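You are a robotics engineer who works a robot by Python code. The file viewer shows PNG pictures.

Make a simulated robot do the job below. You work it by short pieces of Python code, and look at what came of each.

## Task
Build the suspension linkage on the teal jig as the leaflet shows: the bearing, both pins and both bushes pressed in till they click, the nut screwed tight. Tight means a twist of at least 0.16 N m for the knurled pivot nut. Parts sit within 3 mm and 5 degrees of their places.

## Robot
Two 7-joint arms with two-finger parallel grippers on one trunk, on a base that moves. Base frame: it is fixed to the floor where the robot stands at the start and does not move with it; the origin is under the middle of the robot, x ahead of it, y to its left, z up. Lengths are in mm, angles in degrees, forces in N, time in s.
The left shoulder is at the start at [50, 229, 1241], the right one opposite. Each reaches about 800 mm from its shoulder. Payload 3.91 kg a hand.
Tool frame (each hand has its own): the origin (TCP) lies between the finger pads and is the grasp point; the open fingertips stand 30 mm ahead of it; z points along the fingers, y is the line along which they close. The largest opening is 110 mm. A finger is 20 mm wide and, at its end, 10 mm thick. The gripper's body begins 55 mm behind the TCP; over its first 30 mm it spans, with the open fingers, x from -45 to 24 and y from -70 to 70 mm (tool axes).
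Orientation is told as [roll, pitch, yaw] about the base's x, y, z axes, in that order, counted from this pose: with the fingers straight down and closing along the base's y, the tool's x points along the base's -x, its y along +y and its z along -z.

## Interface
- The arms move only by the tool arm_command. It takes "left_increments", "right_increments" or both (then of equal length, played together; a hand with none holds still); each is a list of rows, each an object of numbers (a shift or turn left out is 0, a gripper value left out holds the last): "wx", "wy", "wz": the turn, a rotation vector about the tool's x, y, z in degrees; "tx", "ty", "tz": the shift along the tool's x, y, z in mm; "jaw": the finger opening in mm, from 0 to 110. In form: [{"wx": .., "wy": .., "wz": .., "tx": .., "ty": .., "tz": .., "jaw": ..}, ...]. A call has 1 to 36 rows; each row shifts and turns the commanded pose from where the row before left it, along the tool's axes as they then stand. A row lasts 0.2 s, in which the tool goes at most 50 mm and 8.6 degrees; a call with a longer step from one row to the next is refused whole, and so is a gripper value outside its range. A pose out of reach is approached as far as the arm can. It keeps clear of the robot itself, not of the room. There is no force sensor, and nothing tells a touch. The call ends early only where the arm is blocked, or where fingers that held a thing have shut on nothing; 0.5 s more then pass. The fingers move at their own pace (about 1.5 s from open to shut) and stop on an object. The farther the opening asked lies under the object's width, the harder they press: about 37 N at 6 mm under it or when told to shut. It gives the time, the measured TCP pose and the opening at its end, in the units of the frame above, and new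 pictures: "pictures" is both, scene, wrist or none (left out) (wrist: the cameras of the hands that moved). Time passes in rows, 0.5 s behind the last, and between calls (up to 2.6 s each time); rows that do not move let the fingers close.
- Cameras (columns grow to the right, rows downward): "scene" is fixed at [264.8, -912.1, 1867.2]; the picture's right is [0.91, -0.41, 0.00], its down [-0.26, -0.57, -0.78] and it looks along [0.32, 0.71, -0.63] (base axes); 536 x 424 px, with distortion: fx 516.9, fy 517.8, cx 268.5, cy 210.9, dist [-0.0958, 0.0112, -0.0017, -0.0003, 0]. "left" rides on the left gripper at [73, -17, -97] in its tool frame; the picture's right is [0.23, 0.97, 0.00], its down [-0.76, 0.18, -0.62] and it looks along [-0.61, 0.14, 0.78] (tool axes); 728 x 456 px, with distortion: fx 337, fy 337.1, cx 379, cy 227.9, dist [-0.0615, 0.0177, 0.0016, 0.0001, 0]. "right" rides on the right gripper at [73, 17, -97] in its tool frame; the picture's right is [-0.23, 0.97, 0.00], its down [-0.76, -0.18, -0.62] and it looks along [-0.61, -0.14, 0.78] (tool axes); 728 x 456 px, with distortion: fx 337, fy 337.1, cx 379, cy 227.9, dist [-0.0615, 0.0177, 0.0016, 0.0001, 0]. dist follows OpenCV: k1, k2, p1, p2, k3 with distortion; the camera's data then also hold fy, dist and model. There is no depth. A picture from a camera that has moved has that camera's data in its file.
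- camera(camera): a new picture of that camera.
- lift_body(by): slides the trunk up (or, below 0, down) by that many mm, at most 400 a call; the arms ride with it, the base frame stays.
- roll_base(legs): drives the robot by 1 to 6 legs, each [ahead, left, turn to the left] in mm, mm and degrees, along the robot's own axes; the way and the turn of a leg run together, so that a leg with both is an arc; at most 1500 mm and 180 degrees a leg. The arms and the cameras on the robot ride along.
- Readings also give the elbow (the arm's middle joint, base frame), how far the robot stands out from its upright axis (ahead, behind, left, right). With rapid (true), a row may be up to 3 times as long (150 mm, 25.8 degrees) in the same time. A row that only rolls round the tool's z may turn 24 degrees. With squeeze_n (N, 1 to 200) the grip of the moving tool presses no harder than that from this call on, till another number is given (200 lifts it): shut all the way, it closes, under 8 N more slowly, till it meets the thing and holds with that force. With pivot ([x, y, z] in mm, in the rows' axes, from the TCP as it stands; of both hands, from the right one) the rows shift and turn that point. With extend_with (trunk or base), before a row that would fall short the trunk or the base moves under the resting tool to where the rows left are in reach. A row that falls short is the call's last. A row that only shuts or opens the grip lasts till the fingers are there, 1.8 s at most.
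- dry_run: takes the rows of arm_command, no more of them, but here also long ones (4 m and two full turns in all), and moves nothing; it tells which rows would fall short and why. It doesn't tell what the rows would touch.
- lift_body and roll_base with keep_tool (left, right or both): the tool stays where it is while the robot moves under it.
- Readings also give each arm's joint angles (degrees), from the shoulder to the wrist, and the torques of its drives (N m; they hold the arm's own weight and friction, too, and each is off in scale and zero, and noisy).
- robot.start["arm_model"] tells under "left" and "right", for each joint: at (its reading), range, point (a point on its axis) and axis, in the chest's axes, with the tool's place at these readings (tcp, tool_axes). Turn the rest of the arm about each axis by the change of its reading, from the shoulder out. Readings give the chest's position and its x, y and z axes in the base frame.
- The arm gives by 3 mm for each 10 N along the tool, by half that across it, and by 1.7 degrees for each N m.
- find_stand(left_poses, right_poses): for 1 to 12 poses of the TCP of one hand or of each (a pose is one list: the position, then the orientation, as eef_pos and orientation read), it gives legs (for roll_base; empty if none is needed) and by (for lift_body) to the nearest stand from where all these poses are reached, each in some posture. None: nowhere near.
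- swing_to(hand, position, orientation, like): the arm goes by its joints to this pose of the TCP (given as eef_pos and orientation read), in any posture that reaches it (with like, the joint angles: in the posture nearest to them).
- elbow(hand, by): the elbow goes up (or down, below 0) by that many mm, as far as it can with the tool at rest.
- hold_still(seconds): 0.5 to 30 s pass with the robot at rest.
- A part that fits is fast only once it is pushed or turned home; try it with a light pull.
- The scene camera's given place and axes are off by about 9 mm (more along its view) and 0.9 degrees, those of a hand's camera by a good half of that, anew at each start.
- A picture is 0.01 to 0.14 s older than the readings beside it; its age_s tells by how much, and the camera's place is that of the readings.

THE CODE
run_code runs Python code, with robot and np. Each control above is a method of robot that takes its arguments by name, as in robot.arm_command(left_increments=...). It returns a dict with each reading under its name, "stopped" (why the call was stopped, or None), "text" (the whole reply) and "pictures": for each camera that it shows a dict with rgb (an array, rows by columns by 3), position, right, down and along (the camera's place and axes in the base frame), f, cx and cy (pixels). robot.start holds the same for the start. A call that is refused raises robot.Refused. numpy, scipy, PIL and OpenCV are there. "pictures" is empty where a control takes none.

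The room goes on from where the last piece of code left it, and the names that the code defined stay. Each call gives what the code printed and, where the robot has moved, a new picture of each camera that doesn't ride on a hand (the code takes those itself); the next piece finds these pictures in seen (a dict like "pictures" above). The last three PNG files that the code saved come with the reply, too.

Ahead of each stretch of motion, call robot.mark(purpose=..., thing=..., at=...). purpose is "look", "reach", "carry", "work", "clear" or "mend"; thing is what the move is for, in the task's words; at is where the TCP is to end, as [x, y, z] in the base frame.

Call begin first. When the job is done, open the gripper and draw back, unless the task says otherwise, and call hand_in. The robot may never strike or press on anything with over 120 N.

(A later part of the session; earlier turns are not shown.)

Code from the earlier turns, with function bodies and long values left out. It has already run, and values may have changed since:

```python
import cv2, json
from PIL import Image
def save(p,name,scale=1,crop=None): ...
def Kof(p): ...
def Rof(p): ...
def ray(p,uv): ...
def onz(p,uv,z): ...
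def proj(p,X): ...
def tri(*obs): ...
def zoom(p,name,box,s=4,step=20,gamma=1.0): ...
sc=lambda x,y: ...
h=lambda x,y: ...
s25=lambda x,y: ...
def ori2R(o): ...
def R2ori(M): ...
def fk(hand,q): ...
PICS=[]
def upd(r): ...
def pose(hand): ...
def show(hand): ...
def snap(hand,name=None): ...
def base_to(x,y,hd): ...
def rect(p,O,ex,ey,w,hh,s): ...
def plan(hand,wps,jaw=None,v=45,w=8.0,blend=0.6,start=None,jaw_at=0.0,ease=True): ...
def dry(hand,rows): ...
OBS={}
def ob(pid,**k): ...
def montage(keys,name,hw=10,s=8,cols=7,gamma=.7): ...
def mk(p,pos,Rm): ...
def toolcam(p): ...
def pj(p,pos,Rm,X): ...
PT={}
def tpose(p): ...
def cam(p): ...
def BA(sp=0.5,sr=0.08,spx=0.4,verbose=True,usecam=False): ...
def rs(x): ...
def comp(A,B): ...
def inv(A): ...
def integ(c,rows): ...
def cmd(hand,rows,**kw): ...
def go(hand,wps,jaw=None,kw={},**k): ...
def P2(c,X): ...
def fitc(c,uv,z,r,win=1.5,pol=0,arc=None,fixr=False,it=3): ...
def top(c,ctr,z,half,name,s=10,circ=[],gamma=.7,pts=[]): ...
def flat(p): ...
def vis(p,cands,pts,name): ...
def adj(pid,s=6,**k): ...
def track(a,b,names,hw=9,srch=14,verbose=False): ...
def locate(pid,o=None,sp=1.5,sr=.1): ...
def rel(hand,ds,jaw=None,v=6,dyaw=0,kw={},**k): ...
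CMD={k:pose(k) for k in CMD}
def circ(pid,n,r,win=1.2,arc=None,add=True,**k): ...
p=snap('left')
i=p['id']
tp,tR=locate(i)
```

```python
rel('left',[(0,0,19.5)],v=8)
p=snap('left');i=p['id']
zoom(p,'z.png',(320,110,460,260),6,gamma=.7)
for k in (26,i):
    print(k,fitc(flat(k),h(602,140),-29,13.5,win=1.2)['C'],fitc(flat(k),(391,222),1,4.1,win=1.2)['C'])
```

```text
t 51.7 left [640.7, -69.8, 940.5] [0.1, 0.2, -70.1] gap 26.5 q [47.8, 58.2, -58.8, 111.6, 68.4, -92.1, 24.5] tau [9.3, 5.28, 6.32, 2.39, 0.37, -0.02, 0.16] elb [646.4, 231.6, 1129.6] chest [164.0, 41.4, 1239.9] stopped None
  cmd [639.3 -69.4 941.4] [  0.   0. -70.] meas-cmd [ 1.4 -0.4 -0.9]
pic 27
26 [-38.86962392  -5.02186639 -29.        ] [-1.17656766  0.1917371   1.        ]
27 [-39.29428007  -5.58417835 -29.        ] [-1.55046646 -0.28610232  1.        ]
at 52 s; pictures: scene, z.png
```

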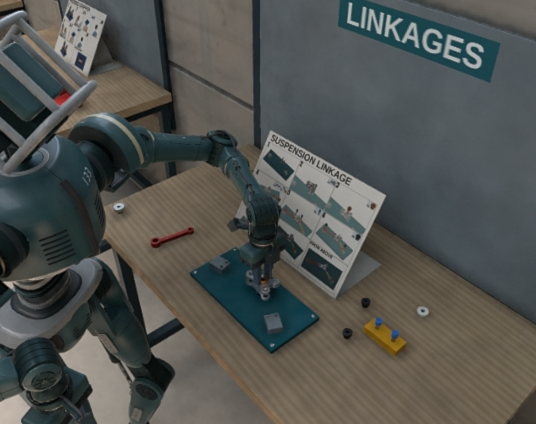

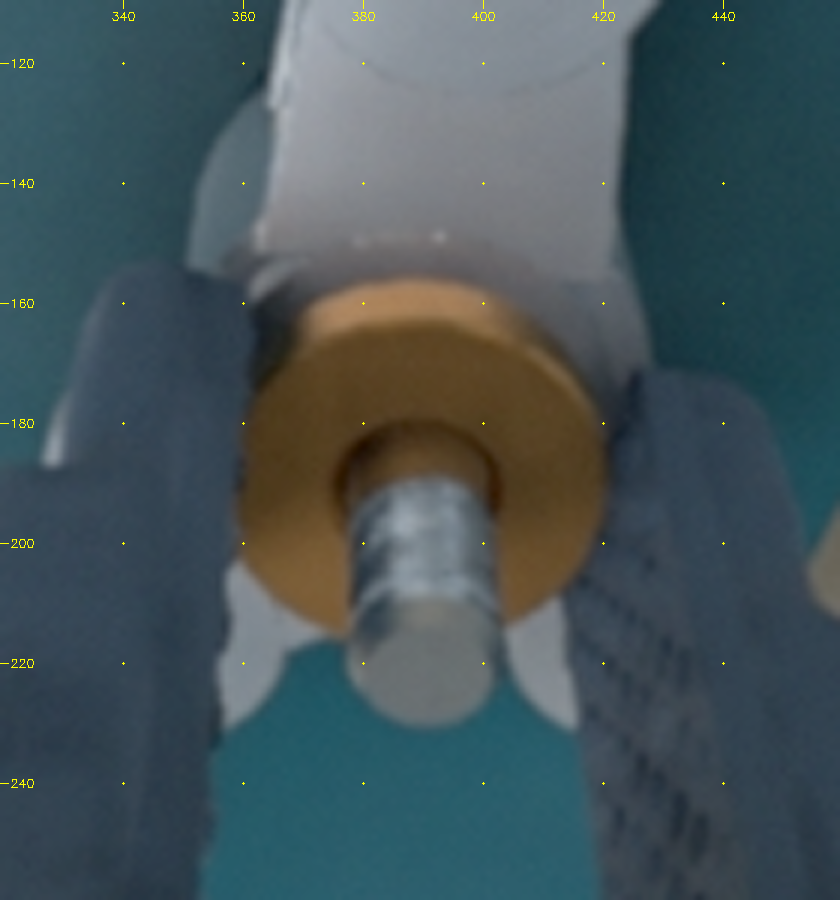

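```python
robot.mark(purpose='mend',thing='bearing',at=[642,-70,940])
cmd('left',[dict(jaw=32),dict(tz=-1.8),dict(),dict(jaw=0)])
pa=snap('left')
robot.mark(purpose='work',thing='bearing',at=[642,-70,939])
rel('left',[(0,0,-15)],v=4)
pb=snap('left')
def side(ps,box,name,s=5,gamma=.7):
    ims=[]
    for p in ps:
        zoom(PICS[p] if isinstance(p,int) else p,'/tmp/t.bmp',box,s,step=10,gamma=gamma);ims.append(np.array(Image.open('/tmp/t.bmp')))
    Image.fromarray(np.hstack(ims)).save(name)
side([26,pa,pb],(345,115,435,245),'z.png')
```

```text
t 53.2 left [641.0, -67.6, 942.7] [0.2, 0.0, -70.1] gap 25.7 q [48.0, 58.5, -58.7, 112.2, 68.5, -92.4, 24.7] tau [9.85, 4.77, 6.44, 1.98, 0.21, 0.1, 0.11] elb [650.2, 228.6, 1130.2] chest [163.6, 41.6, 1240.2] stopped None
  cmd [639.3 -69.4 943.2] [  0.   0. -70.] meas-cmd [ 1.7  1.8 -0.5]
pic 28
t 54.5 left [641.7, -69.2, 938.7] [0.8, -0.2, -70.1] gap 26.0 q [47.4, 58.2, -58.9, 111.7, 67.4, -91.6, 24.6] tau [2.73, 2.28, 0.98, -0.21, 0.36, 1.04, 0.04] elb [646.0, 232.2, 1125.1] chest [162.5, 43.5, 1241.8] stopped None
  cmd [639.3 -69.4 928.2] [  0.   0. -70.] meas-cmd [ 2.4  0.2 10.5]
pic 29
at 55 s; pictures: scene, z.png
```

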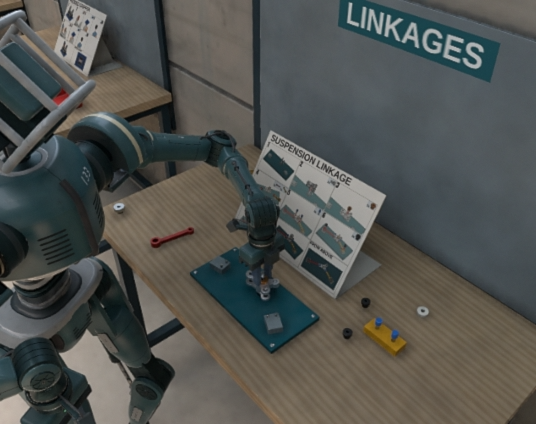

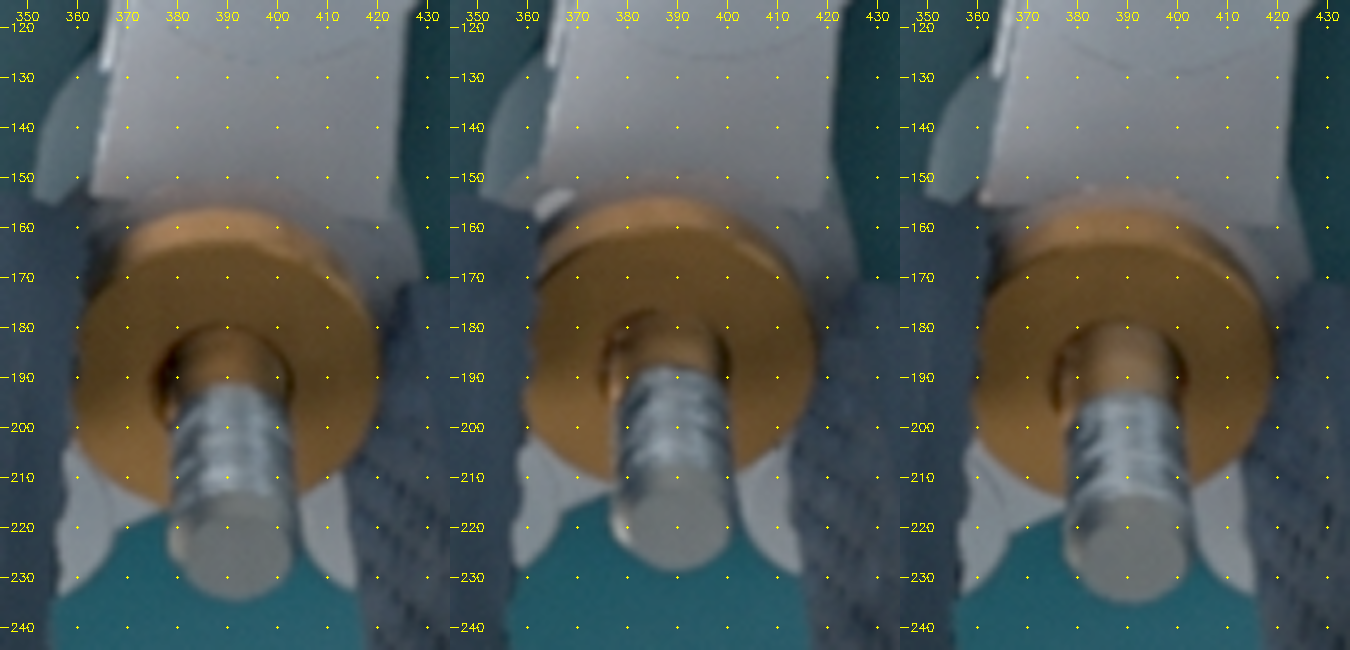

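```python
rel('left',[(0,0,14.5)],v=8)
pc=snap('left')
side([27,pb,pc],(345,115,435,245),'z.png')
```

```text
t 55.5 left [643.3, -70.3, 941.8] [0.1, 0.2, -69.8] gap 25.8 q [47.8, 58.1, -58.6, 111.6, 68.4, -92.5, 24.8] tau [11.32, 3.76, 7.54, 2.6, 0.37, 0.45, 0.08] elb [648.6, 230.6, 1127.5] chest [164.3, 42.4, 1239.7] stopped None
  cmd [639.3 -69.4 942.7] [  0.   0. -70.] meas-cmd [ 4.  -0.9 -0.9]
pic 30
at 56 s; pictures: scene, z.png
```

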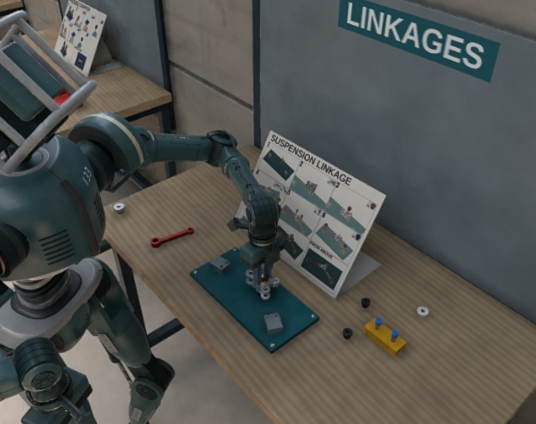

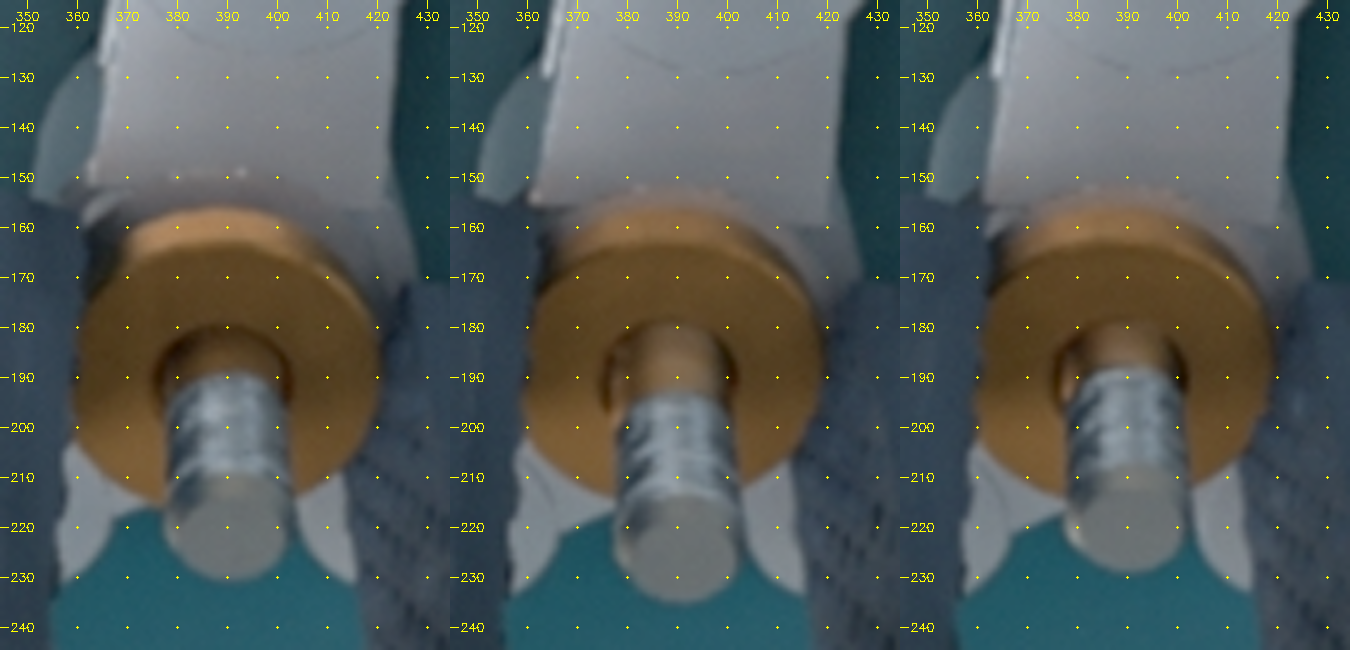

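```python
big=tri((cam(0),h(250,186)),(cam(2),(506.5,182)));print(big,PT['redS'])
PT['redB']=big[0]
d=(PT['redS']-PT['redB'])[:2];print(np.linalg.norm(d));d/=np.linalg.norm(d);yawR=np.degrees(np.arctan2(d[1],d[0]))-180
g=PT['redS'][:2]-45*d;print(g,yawR)
p0,Q0=CMD['left']
r1=plan('left',[(p0+[0,0,-6.5],None)],v=4,start=CMD['left'])+[dict(jaw=38)]
c1=integ(CMD['left'],r1)
r2=plan('left',[(p0+[0,0,55],None,20),([560,110,1010],-125),([g[0],g[1],945],yawR)],start=c1)
t=dry('left',r1+r2+[dict(tz=62)])
if 'every row' in t:
    robot.mark(purpose='clear',thing='bearing',at=[642,-70,939])
    cmd('left',r1)
    robot.mark(purpose='reach',thing='red link',at=[float(g[0]),float(g[1]),883])
    cmd('left',r2)
    p31=snap('left','l.png')
```

```text
(array([440.6, 237.8, 864.5]), [0.7, 0.7]) [549.82532609 248.94254646 861.68828118]
109.79220464690543
[505.05766986 244.37560482] -174.17516092960201
23 rows: left hand would fall short: row 15, 16, 17, 18, 19, 20, 21, 22, 23 (row 15: joint 4 at its end (1 is at the shoulder); short by 27.0 mm and 8.0 degrees; another posture of the arm reaches the last pose; with extend_with the robot looks for a place from which the rows are in reach)
at 56 s; pictures: scene
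```

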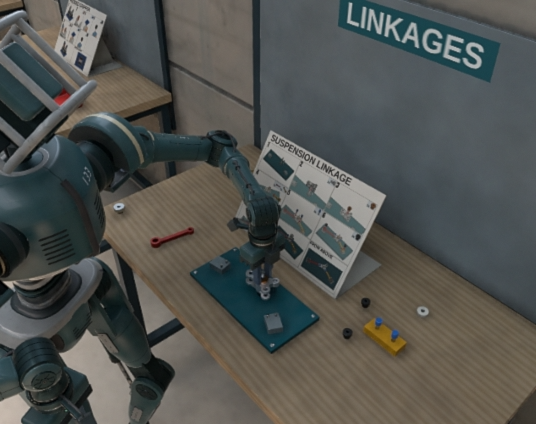

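```python
robot.mark(purpose='clear',thing='bearing',at=[642,-70,978])
cmd('left',r1)
r=upd(robot.lift_body(by=40));print(r['text'])
CMD={k:pose(k) for k in CMD}
p0,Q0=CMD['left']
r2=plan('left',[(p0+[-5,25,22],-76),([585,150,985],-135),([g[0]+22,g[1]+2,925],yawR)],start=CMD['left'])
t=dry('left',r2+[dict(tz=42,tx=-22)])
```

```text
t 56.6 left [641.6, -70.0, 935.1] [0.1, 0.0, -69.9] gap 37.8 q [47.1, 58.1, -58.8, 111.4, 67.7, -91.4, 24.5] tau [9.38, 6.27, 6.88, 1.43, 0.02, 0.04, 0.06] elb [644.6, 230.8, 1122.8] chest [163.9, 42.2, 1239.8] stopped None
  cmd [639.3 -69.4 936.2] [  0.   0. -70.] meas-cmd [ 2.3 -0.6 -1.1]
t: 57.7
left_eef_pos: [642.4, -70.2, 974.7]
left_orientation: [0.1, 0.0, -69.9]
left_finger_gap: 37.8
left_joint angles: [47.9, 58.3, -60.2, 111.3, 67.9, -90.6, 24.8]
left_joint torques: [10.41, 5.91, 6.99, 1.72, 0.08, -0.09, 0.12]
left_elbow: [650.1, 227.9, 1172.0]
right_eef_pos: [145.7, -373.9, 1078.2]
right_orientation: [-0.1, -0.2, 132.8]
right_finger_gap: 38.1
right_joint angles: [89.0, 81.9, -92.0, 138.2, -92.0, 88.1, 56.2]
right_joint torques: [6.67, 0.26, 5.23, 0.04, 0.04, 0.13, -0.04]
right_elbow: [-152.9, -400.2, 1277.2]
trunk travel left (down, up): [-500.0, 3.0]
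robot x, y, heading: [159.4, 45.2, -47.7]
stands out: [454.0, 295.0, 555.0, 595.0]
chest position: [163.0, 43.8, 1282.5]
chest axes: [[0.676, -0.7369, -0.0001], [0.7369, 0.676, 0.0], [0.0001, -0.0001, 1.0]]
16 rows: every row is in reach
at 58 s; pictures: scene
```

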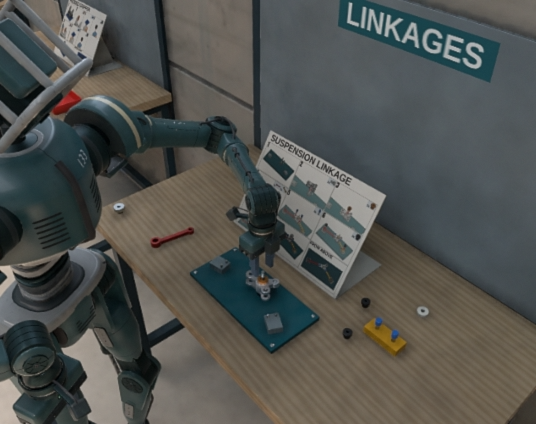

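```python
p31=snap('left','l0.png')
robot.mark(purpose='reach',thing='red link',at=[float(g[0]),float(g[1]),883])
for r_ in r2: r_['jaw']=32
cmd('left',r2)
p32=snap('left','l.png')
```

```text
pic 31
t 61.3 left [528.4, 247.9, 925.0] [0.1, 0.1, -174.1] gap 31.8 q [21.3, 114.1, -94.7, 139.7, 34.5, -30.8, -69.1] tau [0.22, 10.0, 1.89, 1.79, -0.11, -0.06, 0.13] elb [552.5, 386.5, 1383.5] chest [162.9, 43.9, 1282.5] stopped None
  cmd [527.1 246.4 925. ] [   0.     0.  -174.2] meas-cmd [1.3 1.5 0. ]
pic 32
at 61 s; pictures: scene, l0.png, l.png
```

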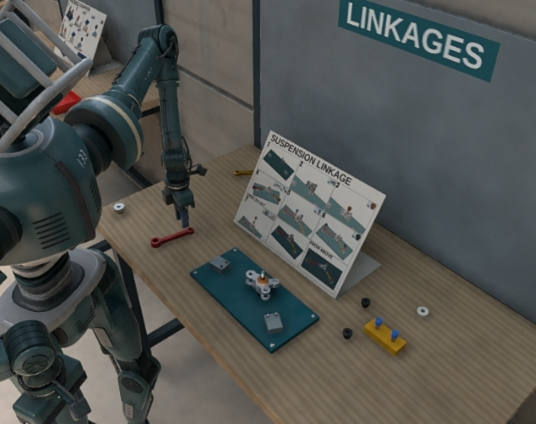

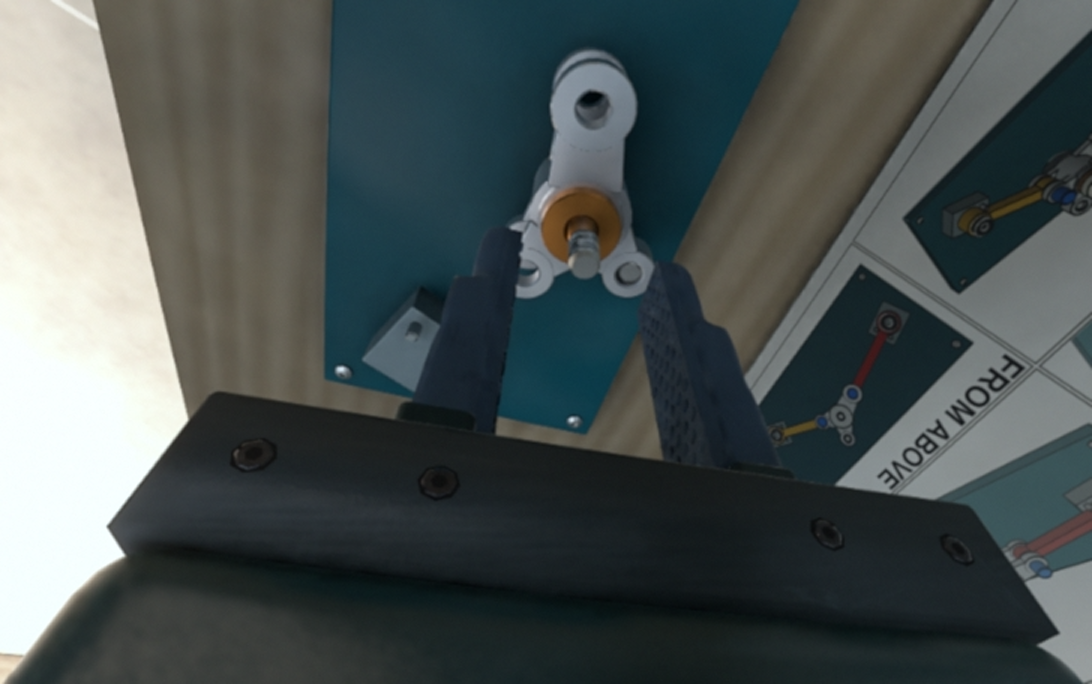

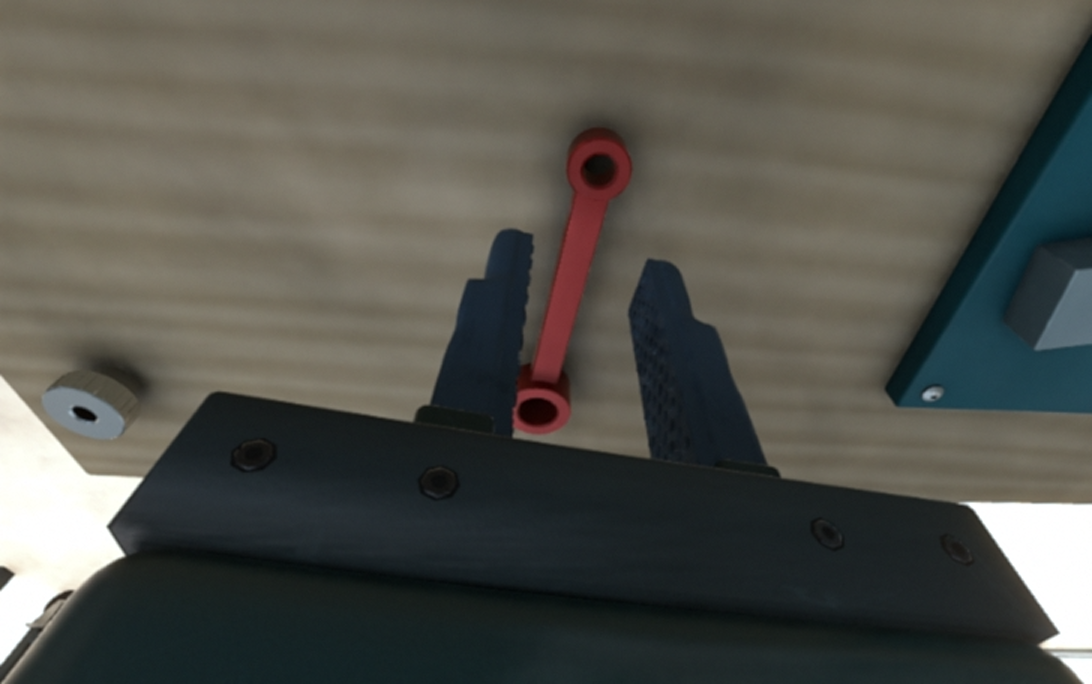

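```python
c=cam(32)
f1=fitc(c,h(599,168),862,10.8,win=1);f1b=fitc(c,h(599,168),862,5.5,win=1);f2=fitc(c,h(538,411),866,14,win=1.5,arc=(130,330));f3=fitc(c,h(84,413),868,17,win=2)
for f in (f1,f1b,f2,f3): print(f)
ob(32,redS=f1['uv'],redB=f2['uv'],nut=f3['uv'],sFL=h(933,394),cFL=h(897,406))
f4=fitc(cam(0),h(493,162),868,17,win=2);ob(0,nut=f4['uv']);print(f4)
f5=fitc(cam(0),h(250,186),866,14,win=2);ob(0,redB=f5['uv']);print(f5)
f6=fitc(cam(2),(506.5,182),866,14,win=2);print(f6)
ob(2,redB=(506.3,182));ob(17,redB=h(44,523),nut=h(117,612))
ob(31,**track(22,31,['sFR','sBR'],hw=7));circ(31,'jL',13.3);circ(31,'post',4.1,win=.7)
montage([k for k in OBS if k[1] in('redB','nut','redS') or k[0]==32],'m.png',hw=16,s=6,cols=6)
zoom(p32,'z.png',(325,70,445,300),5,step=10,gamma=.7)
a=[]
for pid,box in [(17,(0,320,60,365)),(2,(425,165,485,220)),(1,(668,80,728,130)),(18,(0,40,60,95))]:
    zoom(PICS[pid],'/tmp/t.bmp',box,6,step=10,gamma=.7);a.append(np.array(Image.open('/tmp/t.bmp')))
Image.fromarray(np.vstack(a)).save('z2.png')
```

```text
{'C': array([548.72020056, 248.94870198, 862.        ]), 'r': np.float64(10.64263087933168), 'uv': array([399.00750241, 113.46415584]), 'n': 55, 'N': 90}
{'C': array([548.7162054 , 249.32949172, 862.        ]), 'r': np.float64(5.428143825840017), 'uv': array([398.2757042 , 113.22077369]), 'n': 50, 'N': 90}
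{'C': array([438.84557288, 236.41992514, 866.        ]), 'r': np.float64(14.710832998973565), 'uv': array([357.89881127, 274.30763182]), 'n': 34, 'N': 67}
{'C': array([369.28021247, 436.51657688, 868.        ]), 'r': np.float64(17.375155039481573), 'uv': array([ 55.8336596 , 275.96522446]), 'n': 49, 'N': 90}
{'C': array([376.66578917, 433.36702964, 868.        ]), 'r': np.float64(17.008777257250557), 'uv': array([328.69330916, 108.43918459]), 'n': 73, 'N': 90}
{'C': array([440.31037639, 236.0898594 , 866.        ]), 'r': np.float64(14.59333551443573), 'uv': array([164.70159667, 124.35896572]), 'n': 59, 'N': 90}
{'C': array([439.55899136, 237.50839707, 866.        ]), 'r': np.float64(14.726121982971456), 'uv': array([507.78441845, 181.76257166]), 'n': 49, 'N': 90}
  31 jL [624.24 -36.37 907.31] r 13.65 51 / 90
  31 post [642.96 -70.39 937.87] r 4.94 46 / 90
at 61 s; pictures: m.png, z.png, z2.png
```

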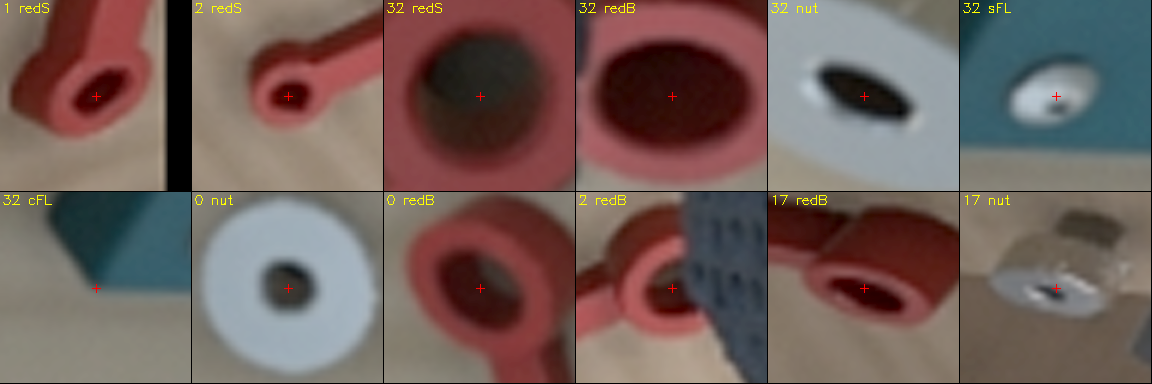

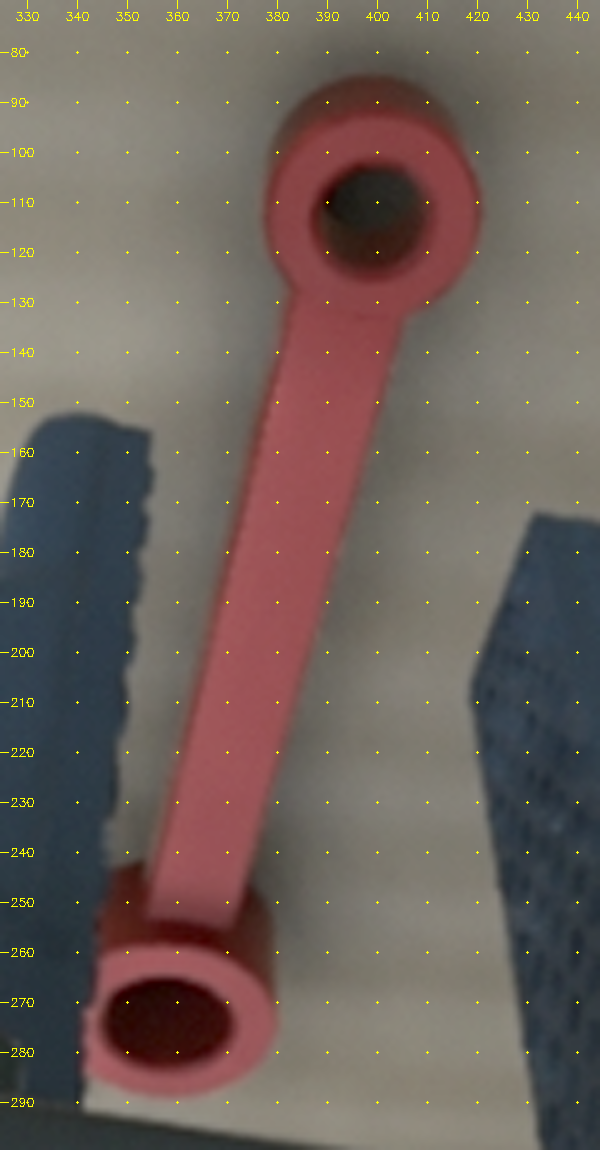

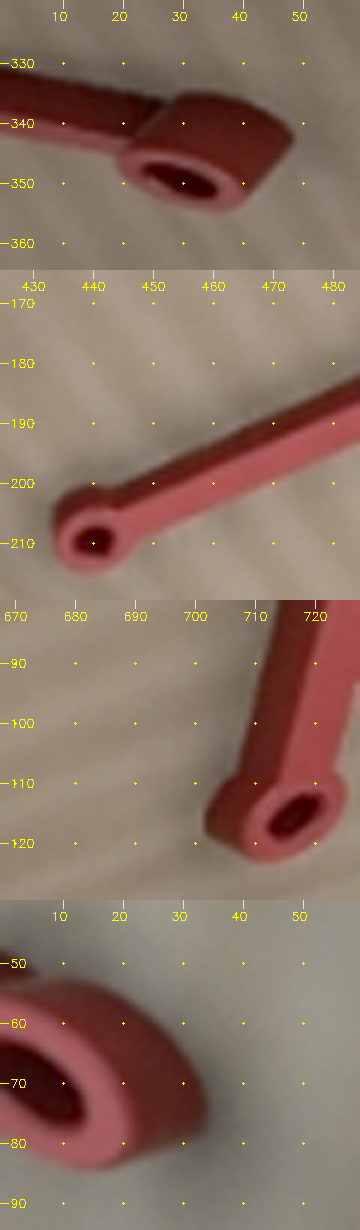

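```python
adj(17,redB=(3,7),nut=(-6,3));adj(32,cFL=(-1,1),sFL=(-2,-3),redB=(2,-2),nut=(-1,-2));adj(0,nut=(0,-3));ob(2,redB=f6['uv'])
ob(18,redS=(5.5,69))
OBS.pop((31,'post'));PT['nut']=np.array([376,433,872.])
BA(sp=1.0,sr=.08,verbose=['redS','redB','nut','jL','jS','post','rs1','rs2','ys1','ys2','cFL','ySm','brg','tBL'])
def wire(c,polys,box,s=6,gamma=.7):
    zoom(c,'/tmp/t.bmp',box,s,step=20,gamma=gamma);im=np.array(Image.open('/tmp/t.bmp'))
    for X in polys:
        for u,v in P2(c,X): cv2.circle(im,(int(round((u-box[0]+.5)*s-.5)),int(round((v-box[1]+.5)*s-.5))),1,(0,255,0),-1)
    return im
def ring(C,r,n=36): a=np.linspace(0,2*np.pi,n,endpoint=False);return np.array(C)+r*np.stack([np.cos(a),np.sin(a),0*a],1)
def seg(a,b,n=25): return np.linspace(np.array(a,float),np.array(b,float),n)
def linkwire(s_,b_,z0,ts=12,tb=16,w=6,rs=10.5,rb=14.3):
    s_=np.array([*s_[:2],z0]);b_=np.array([*b_[:2],z0]);d=(b_-s_)/np.linalg.norm(b_-s_);n=np.array([-d[1],d[0],0]);Z=np.array([0,0,1.])
    return [ring(s_,rs),ring(s_+ts*Z,rs),ring(b_,rb),ring(b_+tb*Z,rb)]+[seg(s_+8.6*d+k*w*n+t*Z,b_-13*d+k*w*n+t*Z) for k in(-1,1) for t in (0,ts)]
W=linkwire(PT['redS'],PT['redB'],PT['redS'][2]-12)
Image.fromarray(np.vstack([wire(cam(17),W,(0,320,90,365),9),wire(cam(2),W,(425,160,515,220),9),wire(cam(18),W,(0,45,90,90),9)])).save('z.png')
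Image.fromarray(wire(cam(32),W,(325,70,445,300),5)).save('z2.png')
Lc=np.array([-62.67,-23.3,-3.]);Sc=np.array([-3.2,.2,-3.])
Image.fromarray(wire(flat(8),[ring(Lc-[0,0,t],13,48) for t in (0,6,24,30)],(200,0,350,130),7)).save('z3.png')
```

```text
cost 62.0 ext [ 4.81  0.63 -3.59  0.41  0.12 -0.07  1.22 -4.73 -2.45 -0.01  0.08  0.07] sd [0.42 0.17 0.74 0.04 0.07 0.06 0.4  0.22 0.74 0.06 0.08 0.06] g [  9.55   0.86  30.09  23.13 -63.88  25.32  46.15]
right finger res 0.45
left finger res 0.64
0 rms 0.11 D [ 0.02 -0.06  0.94 -0.05 -0.04 -0.01] []
1 rms 0.31 D [-0.31 -0.03  1.07 -0.   -0.03  0.09] [('cFR', [0.3, 1.0])]
2 rms 0.2 D [-1.73  0.18 -0.14 -0.01  0.02  0.03] []
4 rms 0.2 D [-1.33  0.71  0.77  0.   -0.01 -0.11] []
5 rms 0.32 D [-0.27  0.01 -0.35 -0.01  0.01  0.02] []
6 rms 0.17 D [ 0.53 -0.16  0.01 -0.01 -0.   -0.01] []
8 rms 0.12 D [ 0.22  0.9   0.7  -0.02 -0.03  0.01] []
9 rms 0.15 D [ 0.05  0.27 -0.74  0.03 -0.03 -0.01] []
11 rms 0.11 D [ 0.23  0.06 -0.57  0.01  0.01  0.05] []
12 rms 0.18 D [ 0.34  0.44  0.32 -0.    0.02  0.06] []
13 rms 0.03 D [-0.14 -0.64  0.69  0.   -0.01  0.01] []
14 rms 0.05 D [ 0.04  0.15  0.1   0.01 -0.    0.02] []
15 rms 0.22 D [ 0.45 -0.73 -1.6  -0.    0.09 -0.11] []
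16 rms 0.34 D [ 1.44 -0.24  0.14 -0.01 -0.01  0.07] [('post', [-0.1, 1.2])]
17 rms 0.12 D [ 0.9  -0.31 -0.28 -0.02 -0.01 -0.1 ] []
18 rms 0.18 D [-0.52 -1.37  0.16  0.05  0.05 -0.08] []
19 rms 0.13 D [-0.84  0.   -0.05 -0.   -0.    0.02] []
22 rms 0.21 D [ 0.27 -0.21 -0.1  -0.02 -0.04  0.05] []
23 rms 0.19 D [ 0.04  0.32 -0.45  0.01 -0.01  0.01] []
25 rms 0.08 D [-0.03 -0.15 -0.6  -0.   -0.   -0.  ] []
26 rms 0.07 D [ 0.05 -0.21 -0.64 -0.   -0.    0.  ] []
31 rms 0.2 D [ 0.03  0.46  0.03  0.01  0.03 -0.07] []
32 rms 0.13 D [ 0.23  0.43  0.45 -0.01  0.01 -0.03] []
brg [746.8 551.8 868. ] [1.  0.7 2.7]
cFL [491.9  77.3 862.5] [0.5 0.5 0.9]
jL [624.5 -35.9 907. ] [0.3 0.4 1. ]
jS [636.5 -99.4 907. ] [0.4 0.5 1. ]
nut [374.5 434.  871.6] [0.7 0.7 1.1]
post [642.6 -70.2 938.2] [0.3 0.3 0.8]
redB [439.7 236.9 866.8] [0.5 0.5 0.9]
redS [548.8 249.2 861.5] [0.5 0.5 1. ]
rs1 [571.5  42.3 890.3] [0.6 0.6 1. ]
rs2 [589.5  52.6 890.3] [0.4 0.5 1. ]
tBL [915.6 652.1 845.4] [3.2 1.5 3.2]
ySm [790.9 472.  858.8] [1.4 1.1 2.7]
ys1 [ 612.6 -166.5  890.3] [0.3 0.5 1. ]
ys2 [ 632.9 -170.   890.3] [0.4 0.5 1. ]
at 61 s; pictures: z.png, z2.png, z3.png
```

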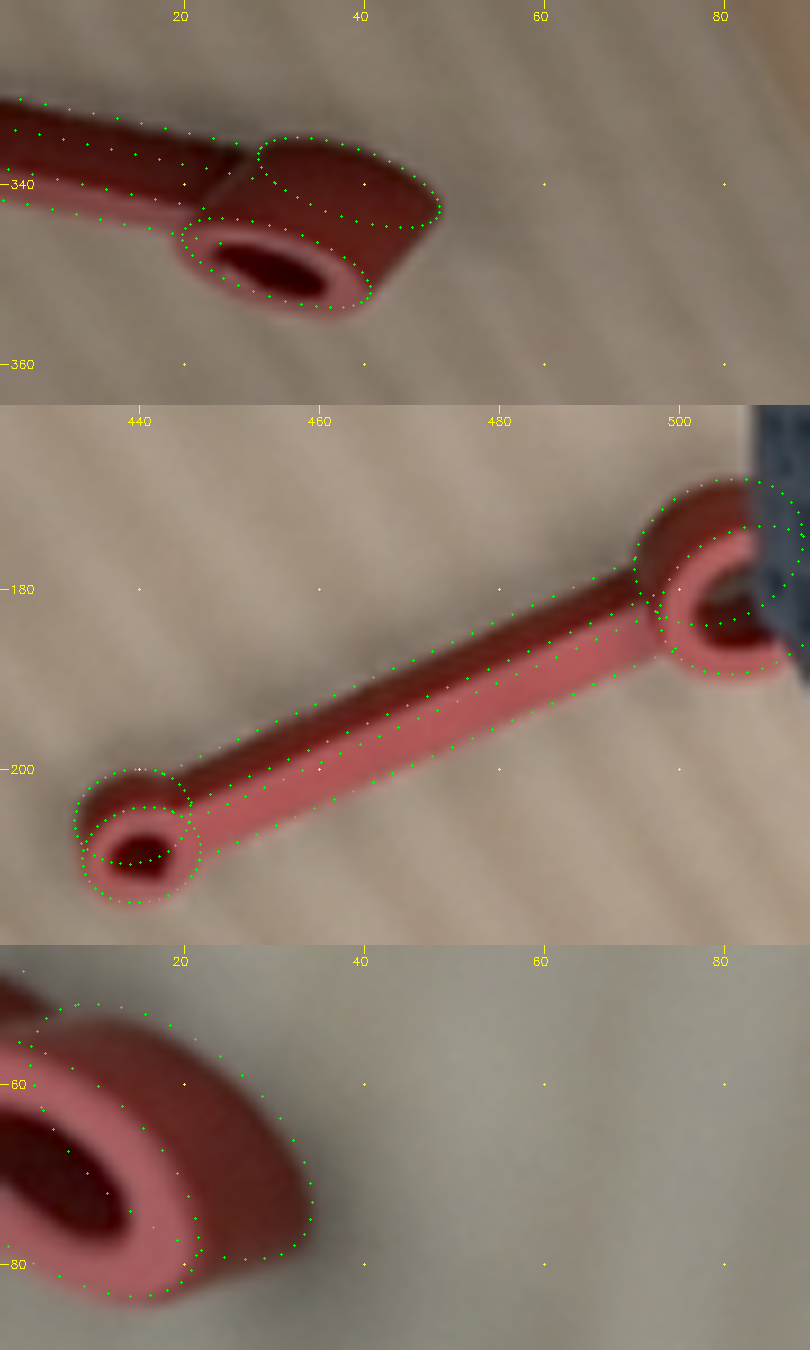

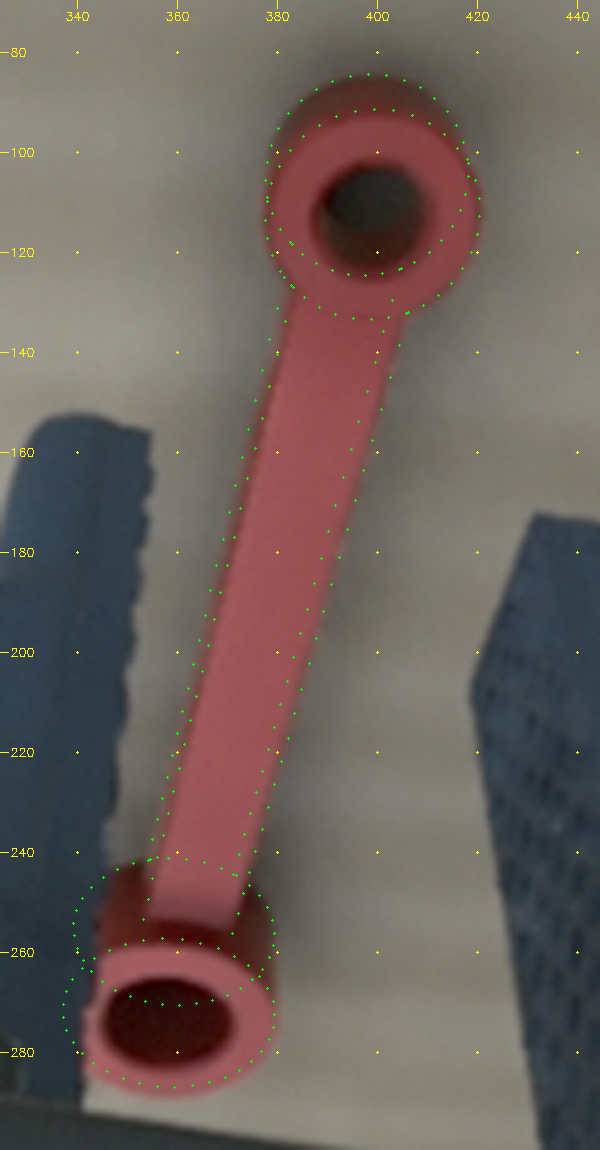

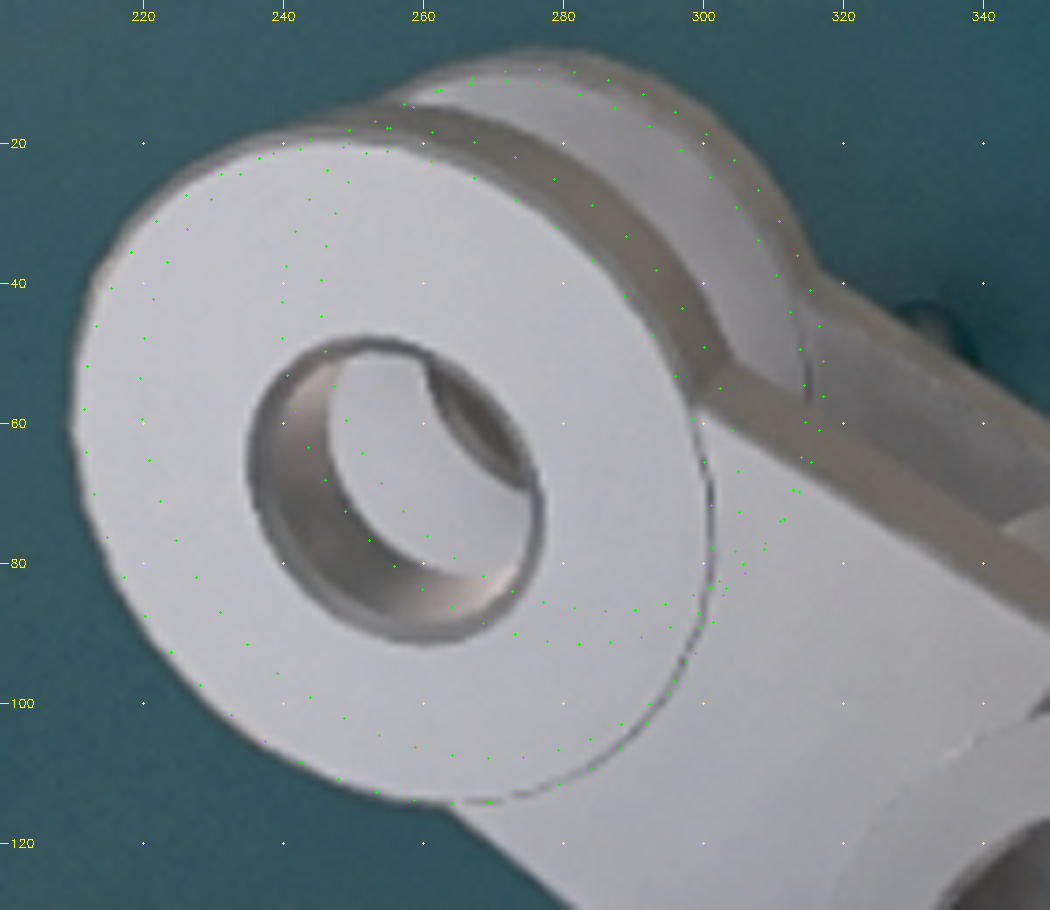

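```python
OBS.pop((18,'redS'))
d=(PT['redS']-PT['redB'])[:2];LR=np.linalg.norm(d);d/=LR;yawR=np.degrees(np.arctan2(d[1],d[0]))-180
g=np.array([*(PT['redS'][:2]-45*d),883]);off=tpose(p32)[0]-CMD['left'][0];print(LR,g,yawR,off)
cmd('left',plan('left',[(g-off+[4,0,14],yawR),(g-off,yawR)],v=16,blend=.3,jaw=28,start=CMD['left'])+[dict(),dict(jaw=0)])
p33=snap('left','l.png')
c=flat(8);f=fitc(c,h(385,104),-3,13,win=.8);Lc=f['C'];print(f)
Image.fromarray(wire(c,[ring(Lc-[0,0,t],f['r'],64) for t in (0,8,24,32)]+[ring(Lc-[0,0,8],5.3),ring(Lc-[0,0,24],6.1)],(200,0,350,130),7)).save('z3.png')
```

```text
109.82930264146655 [504.09531718 244.15363787 883.        ] -173.54368843896216 [1.57077196 1.9553531  0.45005288]
t 63.4 left [503.4, 243.2, 883.9] [0.0, 0.0, -173.5] gap 11.0 q [25.1, 103.7, -104.3, 136.7, 19.2, -35.6, -55.3] tau [-0.55, 10.21, 1.59, 2.07, -0.06, -0.04, 0.09] elb [572.9, 386.6, 1327.0] chest [162.9, 43.9, 1282.5] stopped None
  cmd [502.5 242.2 882.5] [   0.     0.  -173.5] meas-cmd [0.9 1.  1.4]
pic 33
{'C': array([-62.84343429, -23.58130452,  -3.        ]), 'r': np.float64(13.092433023371893), 'uv': array([255.70512949,  70.50518439]), 'n': 82, 'N': 90}
at 63 s; pictures: scene, l.png, z3.png
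```

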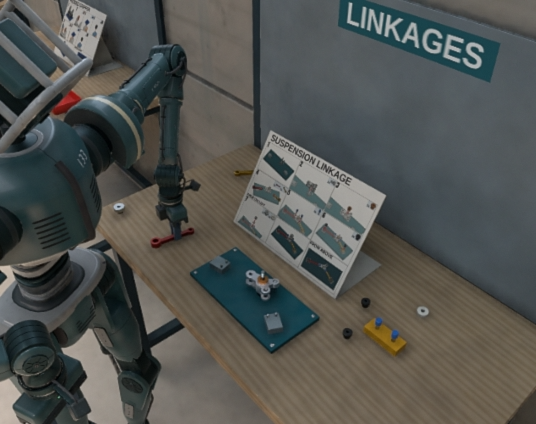

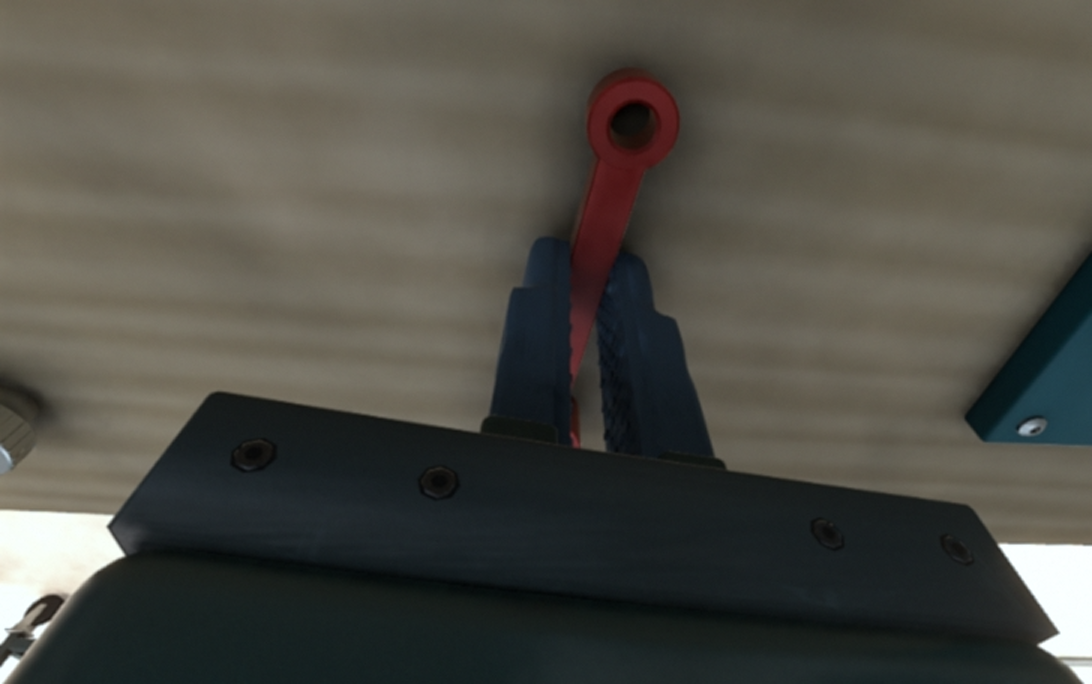

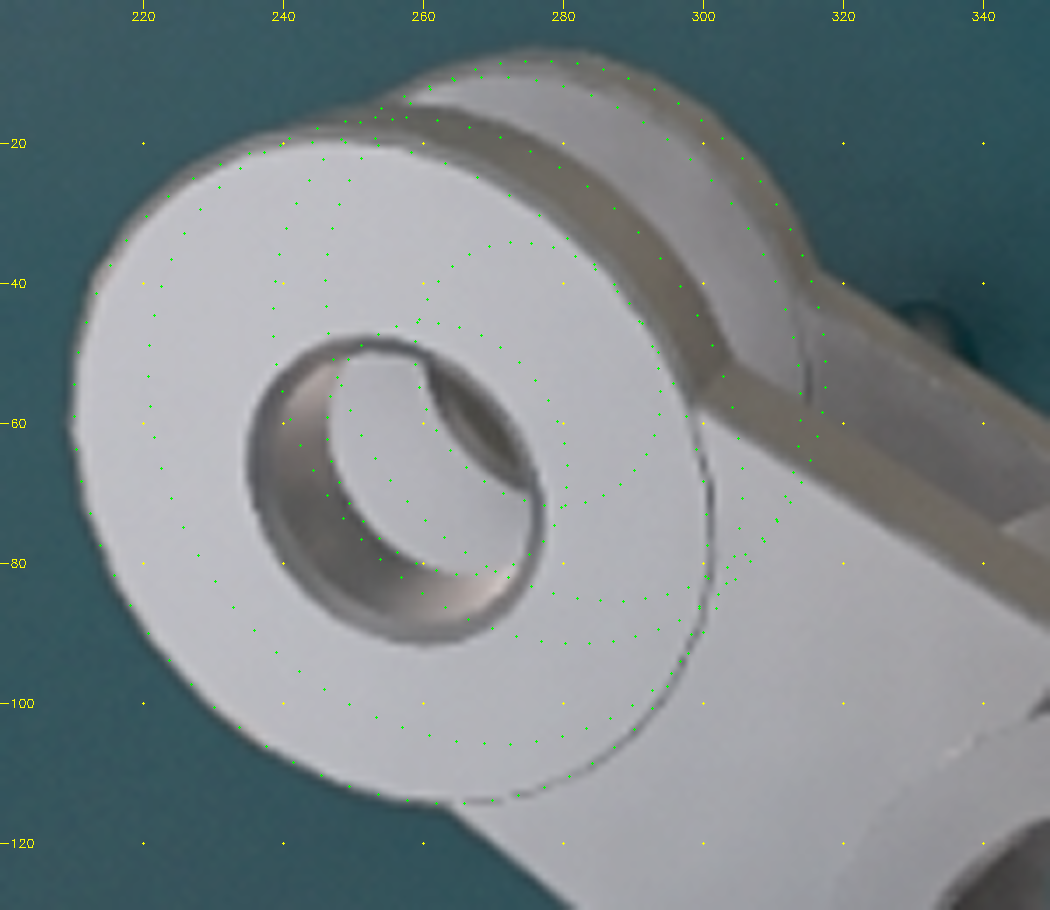

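```python
tp,tR=locate(33,track(32,33,['sFL'],hw=7));print(tp)
zt=tp[2]-PT['redS'][2]
f=fitc(flat(33),h(634,128),-zt,10.5,win=.8);f2=fitc(flat(33),h(634,128),-zt,5.4,win=.6);print(zt,f,f2)
EYE=np.array([-f['C'][0],f['C'][1],zt])
yl=117.8;dl=np.array([np.cos(np.radians(yl)),np.sin(np.radians(yl)),0])
tgt=np.array([*PT['jL'][:2],896.7])+30*dl+[0,0,13]-ori2R([0,0,yl])@EYE;print(tgt)
robot.mark(purpose='carry',thing='red link',at=[603.5,4,918])
p0,Q0=CMD['left']
rows=plan('left',[(p0+[12,-5,40],None,22),([560,110,955],135),(tgt-[1,1,0],yl,30)],start=CMD['left'])
if 'every row' in dry('left',rows+[dict(tz=13),dict(tx=30)]):
    cmd('left',rows)
    p34=snap('left','l.png')
```

```text
locate 33 [-0.09 -0.01  0.07 -0.    0.   -0.  ] {'sFL': 0.0}
[503.30683206 243.19033123 883.97064482]
22.442402502919208 {'C': array([-45.55615968,   0.2584561 , -22.4424025 ]), 'r': np.float64(10.72261509853085), 'uv': array([421.62993045,  84.31500808]), 'n': 64, 'N': 90} {'C': array([-45.57664373,   0.2766441 , -22.4424025 ]), 'r': np.float64(5.20152864372964), 'uv': array([421.69728405,  84.26878606]), 'n': 77, 'N': 90}
[589.45147355  31.06356539 932.1424025 ]
15 rows: every row is in reach
t 66.5 left [589.6, 29.2, 932.9] [-0.3, 0.0, 117.6] gap 10.9 q [31.8, 75.3, -61.5, 128.3, 61.3, -76.4, -142.0] tau [5.67, 8.39, 5.6, 2.04, -0.13, 0.06, 0.15] elb [622.5, 316.9, 1201.1] chest [163.3, 42.5, 1280.1] stopped None
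  cmd [588.5  30.1 932.1] [  0.    0.  117.8] meas-cmd [ 1.1 -0.9  0.8]
pic 34
at 66 s; pictures: scene, l.png
```

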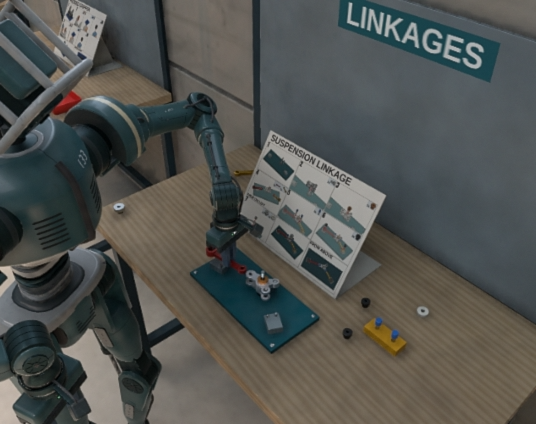

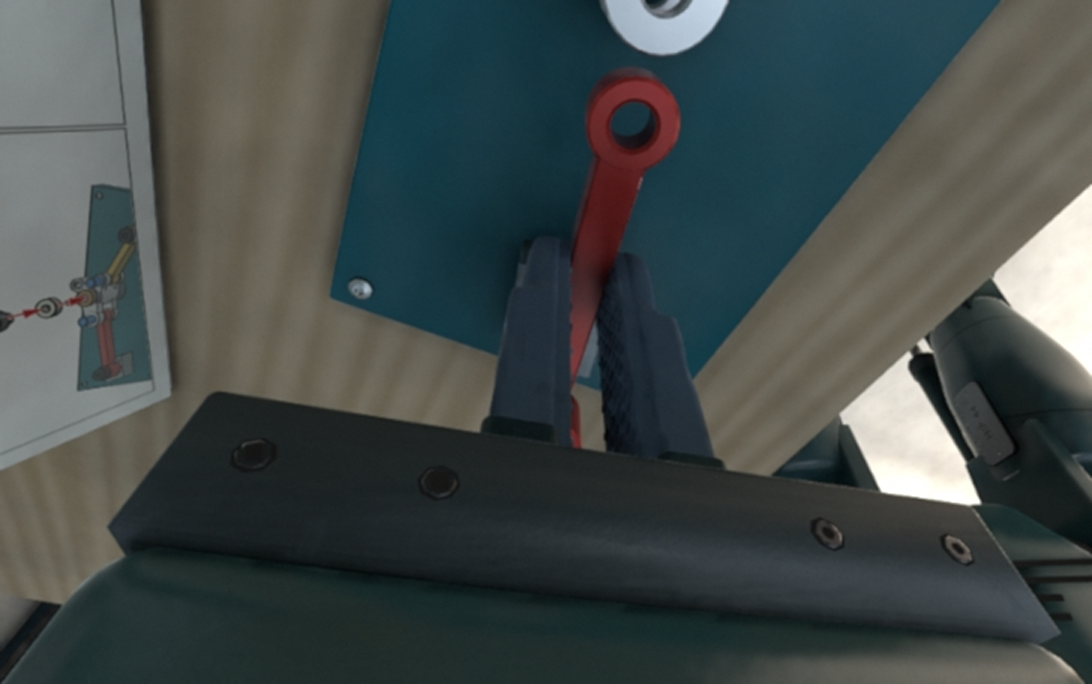

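```python
circ(34,'jL',13.5,arc=(40,195))
ob(34,sBL=h(359.5,288),cBL=h(330,297),lfL=h(171,397))
montage([k for k in OBS if k[0]==34],'m.png',hw=16,s=6,cols=6)
tp,tR=locate(34)
f=fitc(flat(34),h(634,128),-zt,5.3,win=.6);print(f)
nl=np.array([-dl[1],dl[0],0])
def lrep(tp,tR,j,s1,s2):
    e=tp+tR@EYE-PT[j];m=(PT[s1]+PT[s2])/2
    print('eye along',(e@dl).round(2),'across',(e@nl).round(2),'top below rocker top',e[2].round(2),'| studs mid in tool',(tR.T@(m-tp)).round(2));return e
e=lrep(tp,tR,'jL','rs1','rs2')
```

```text
34 jL [624.45 -35.95 907.02] r 13.08 47 / 52
locate 34 [-0.14 -0.01 -0.32  0.    0.06  0.05] {'jL': 0.24, 'sBL': 0.51, 'cBL': 0.53, 'lfL': 0.69}
{'C': array([-45.82768719,   0.03022583, -22.4424025 ]), 'r': np.float64(5.318617092727313), 'uv': array([421.23517955,  83.37897067]), 'n': 61, 'N': 90}
eye along 28.35 across 0.89 top below rocker top 3.09 | studs mid in tool [-20.32  -0.39  42.27]
at 66 s; pictures: m.png
```

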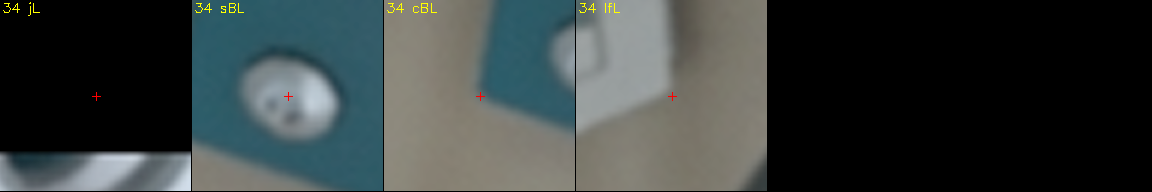

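```python
adj(34,sBL=(2,1),cBL=(-3,-1),lfL=(-1,-5))
EYE=np.array([45.8,.05,zt])
dd=-.6*nl
rel('left',[dd+[0,0,-5],dd+[0,0,-13.2]-1.5*dl],v=6)
p=snap('left','l.png');i=p['id']
circ(i,'jL',13.1,arc=(40,195))
tp,tR=locate(i,track(34,i,['sBL','lfL'],hw=7));e=lrep(tp,tR,'jL','rs1','rs2')
```

```text
t 67.6 left [590.3, 29.8, 919.4] [-0.2, 0.1, 117.8] gap 10.9 q [30.7, 74.1, -62.4, 126.6, 59.6, -75.1, -142.1] tau [5.74, 7.95, 5.71, 2.17, -0.11, 0.06, 0.15] elb [623.3, 313.3, 1196.1] chest [163.3, 42.5, 1280.1] stopped None
  cmd [589.7  29.  918.9] [  0.    0.  117.8] meas-cmd [0.6 0.8 0.5]
pic 35
  35 jL [624.7  -35.4  907.02] r 13.18 49 / 52
locate 35 [-0.27 -0.52 -0.26  0.05 -0.01 -0.03] {'jL': 0.05, 'sBL': 0.28, 'lfL': 0.21}
eye along 27.88 across 0.05 top below rocker top -10.28 | studs mid in tool [-20.56   0.04  28.79]
at 68 s; pictures: scene, l.png
```

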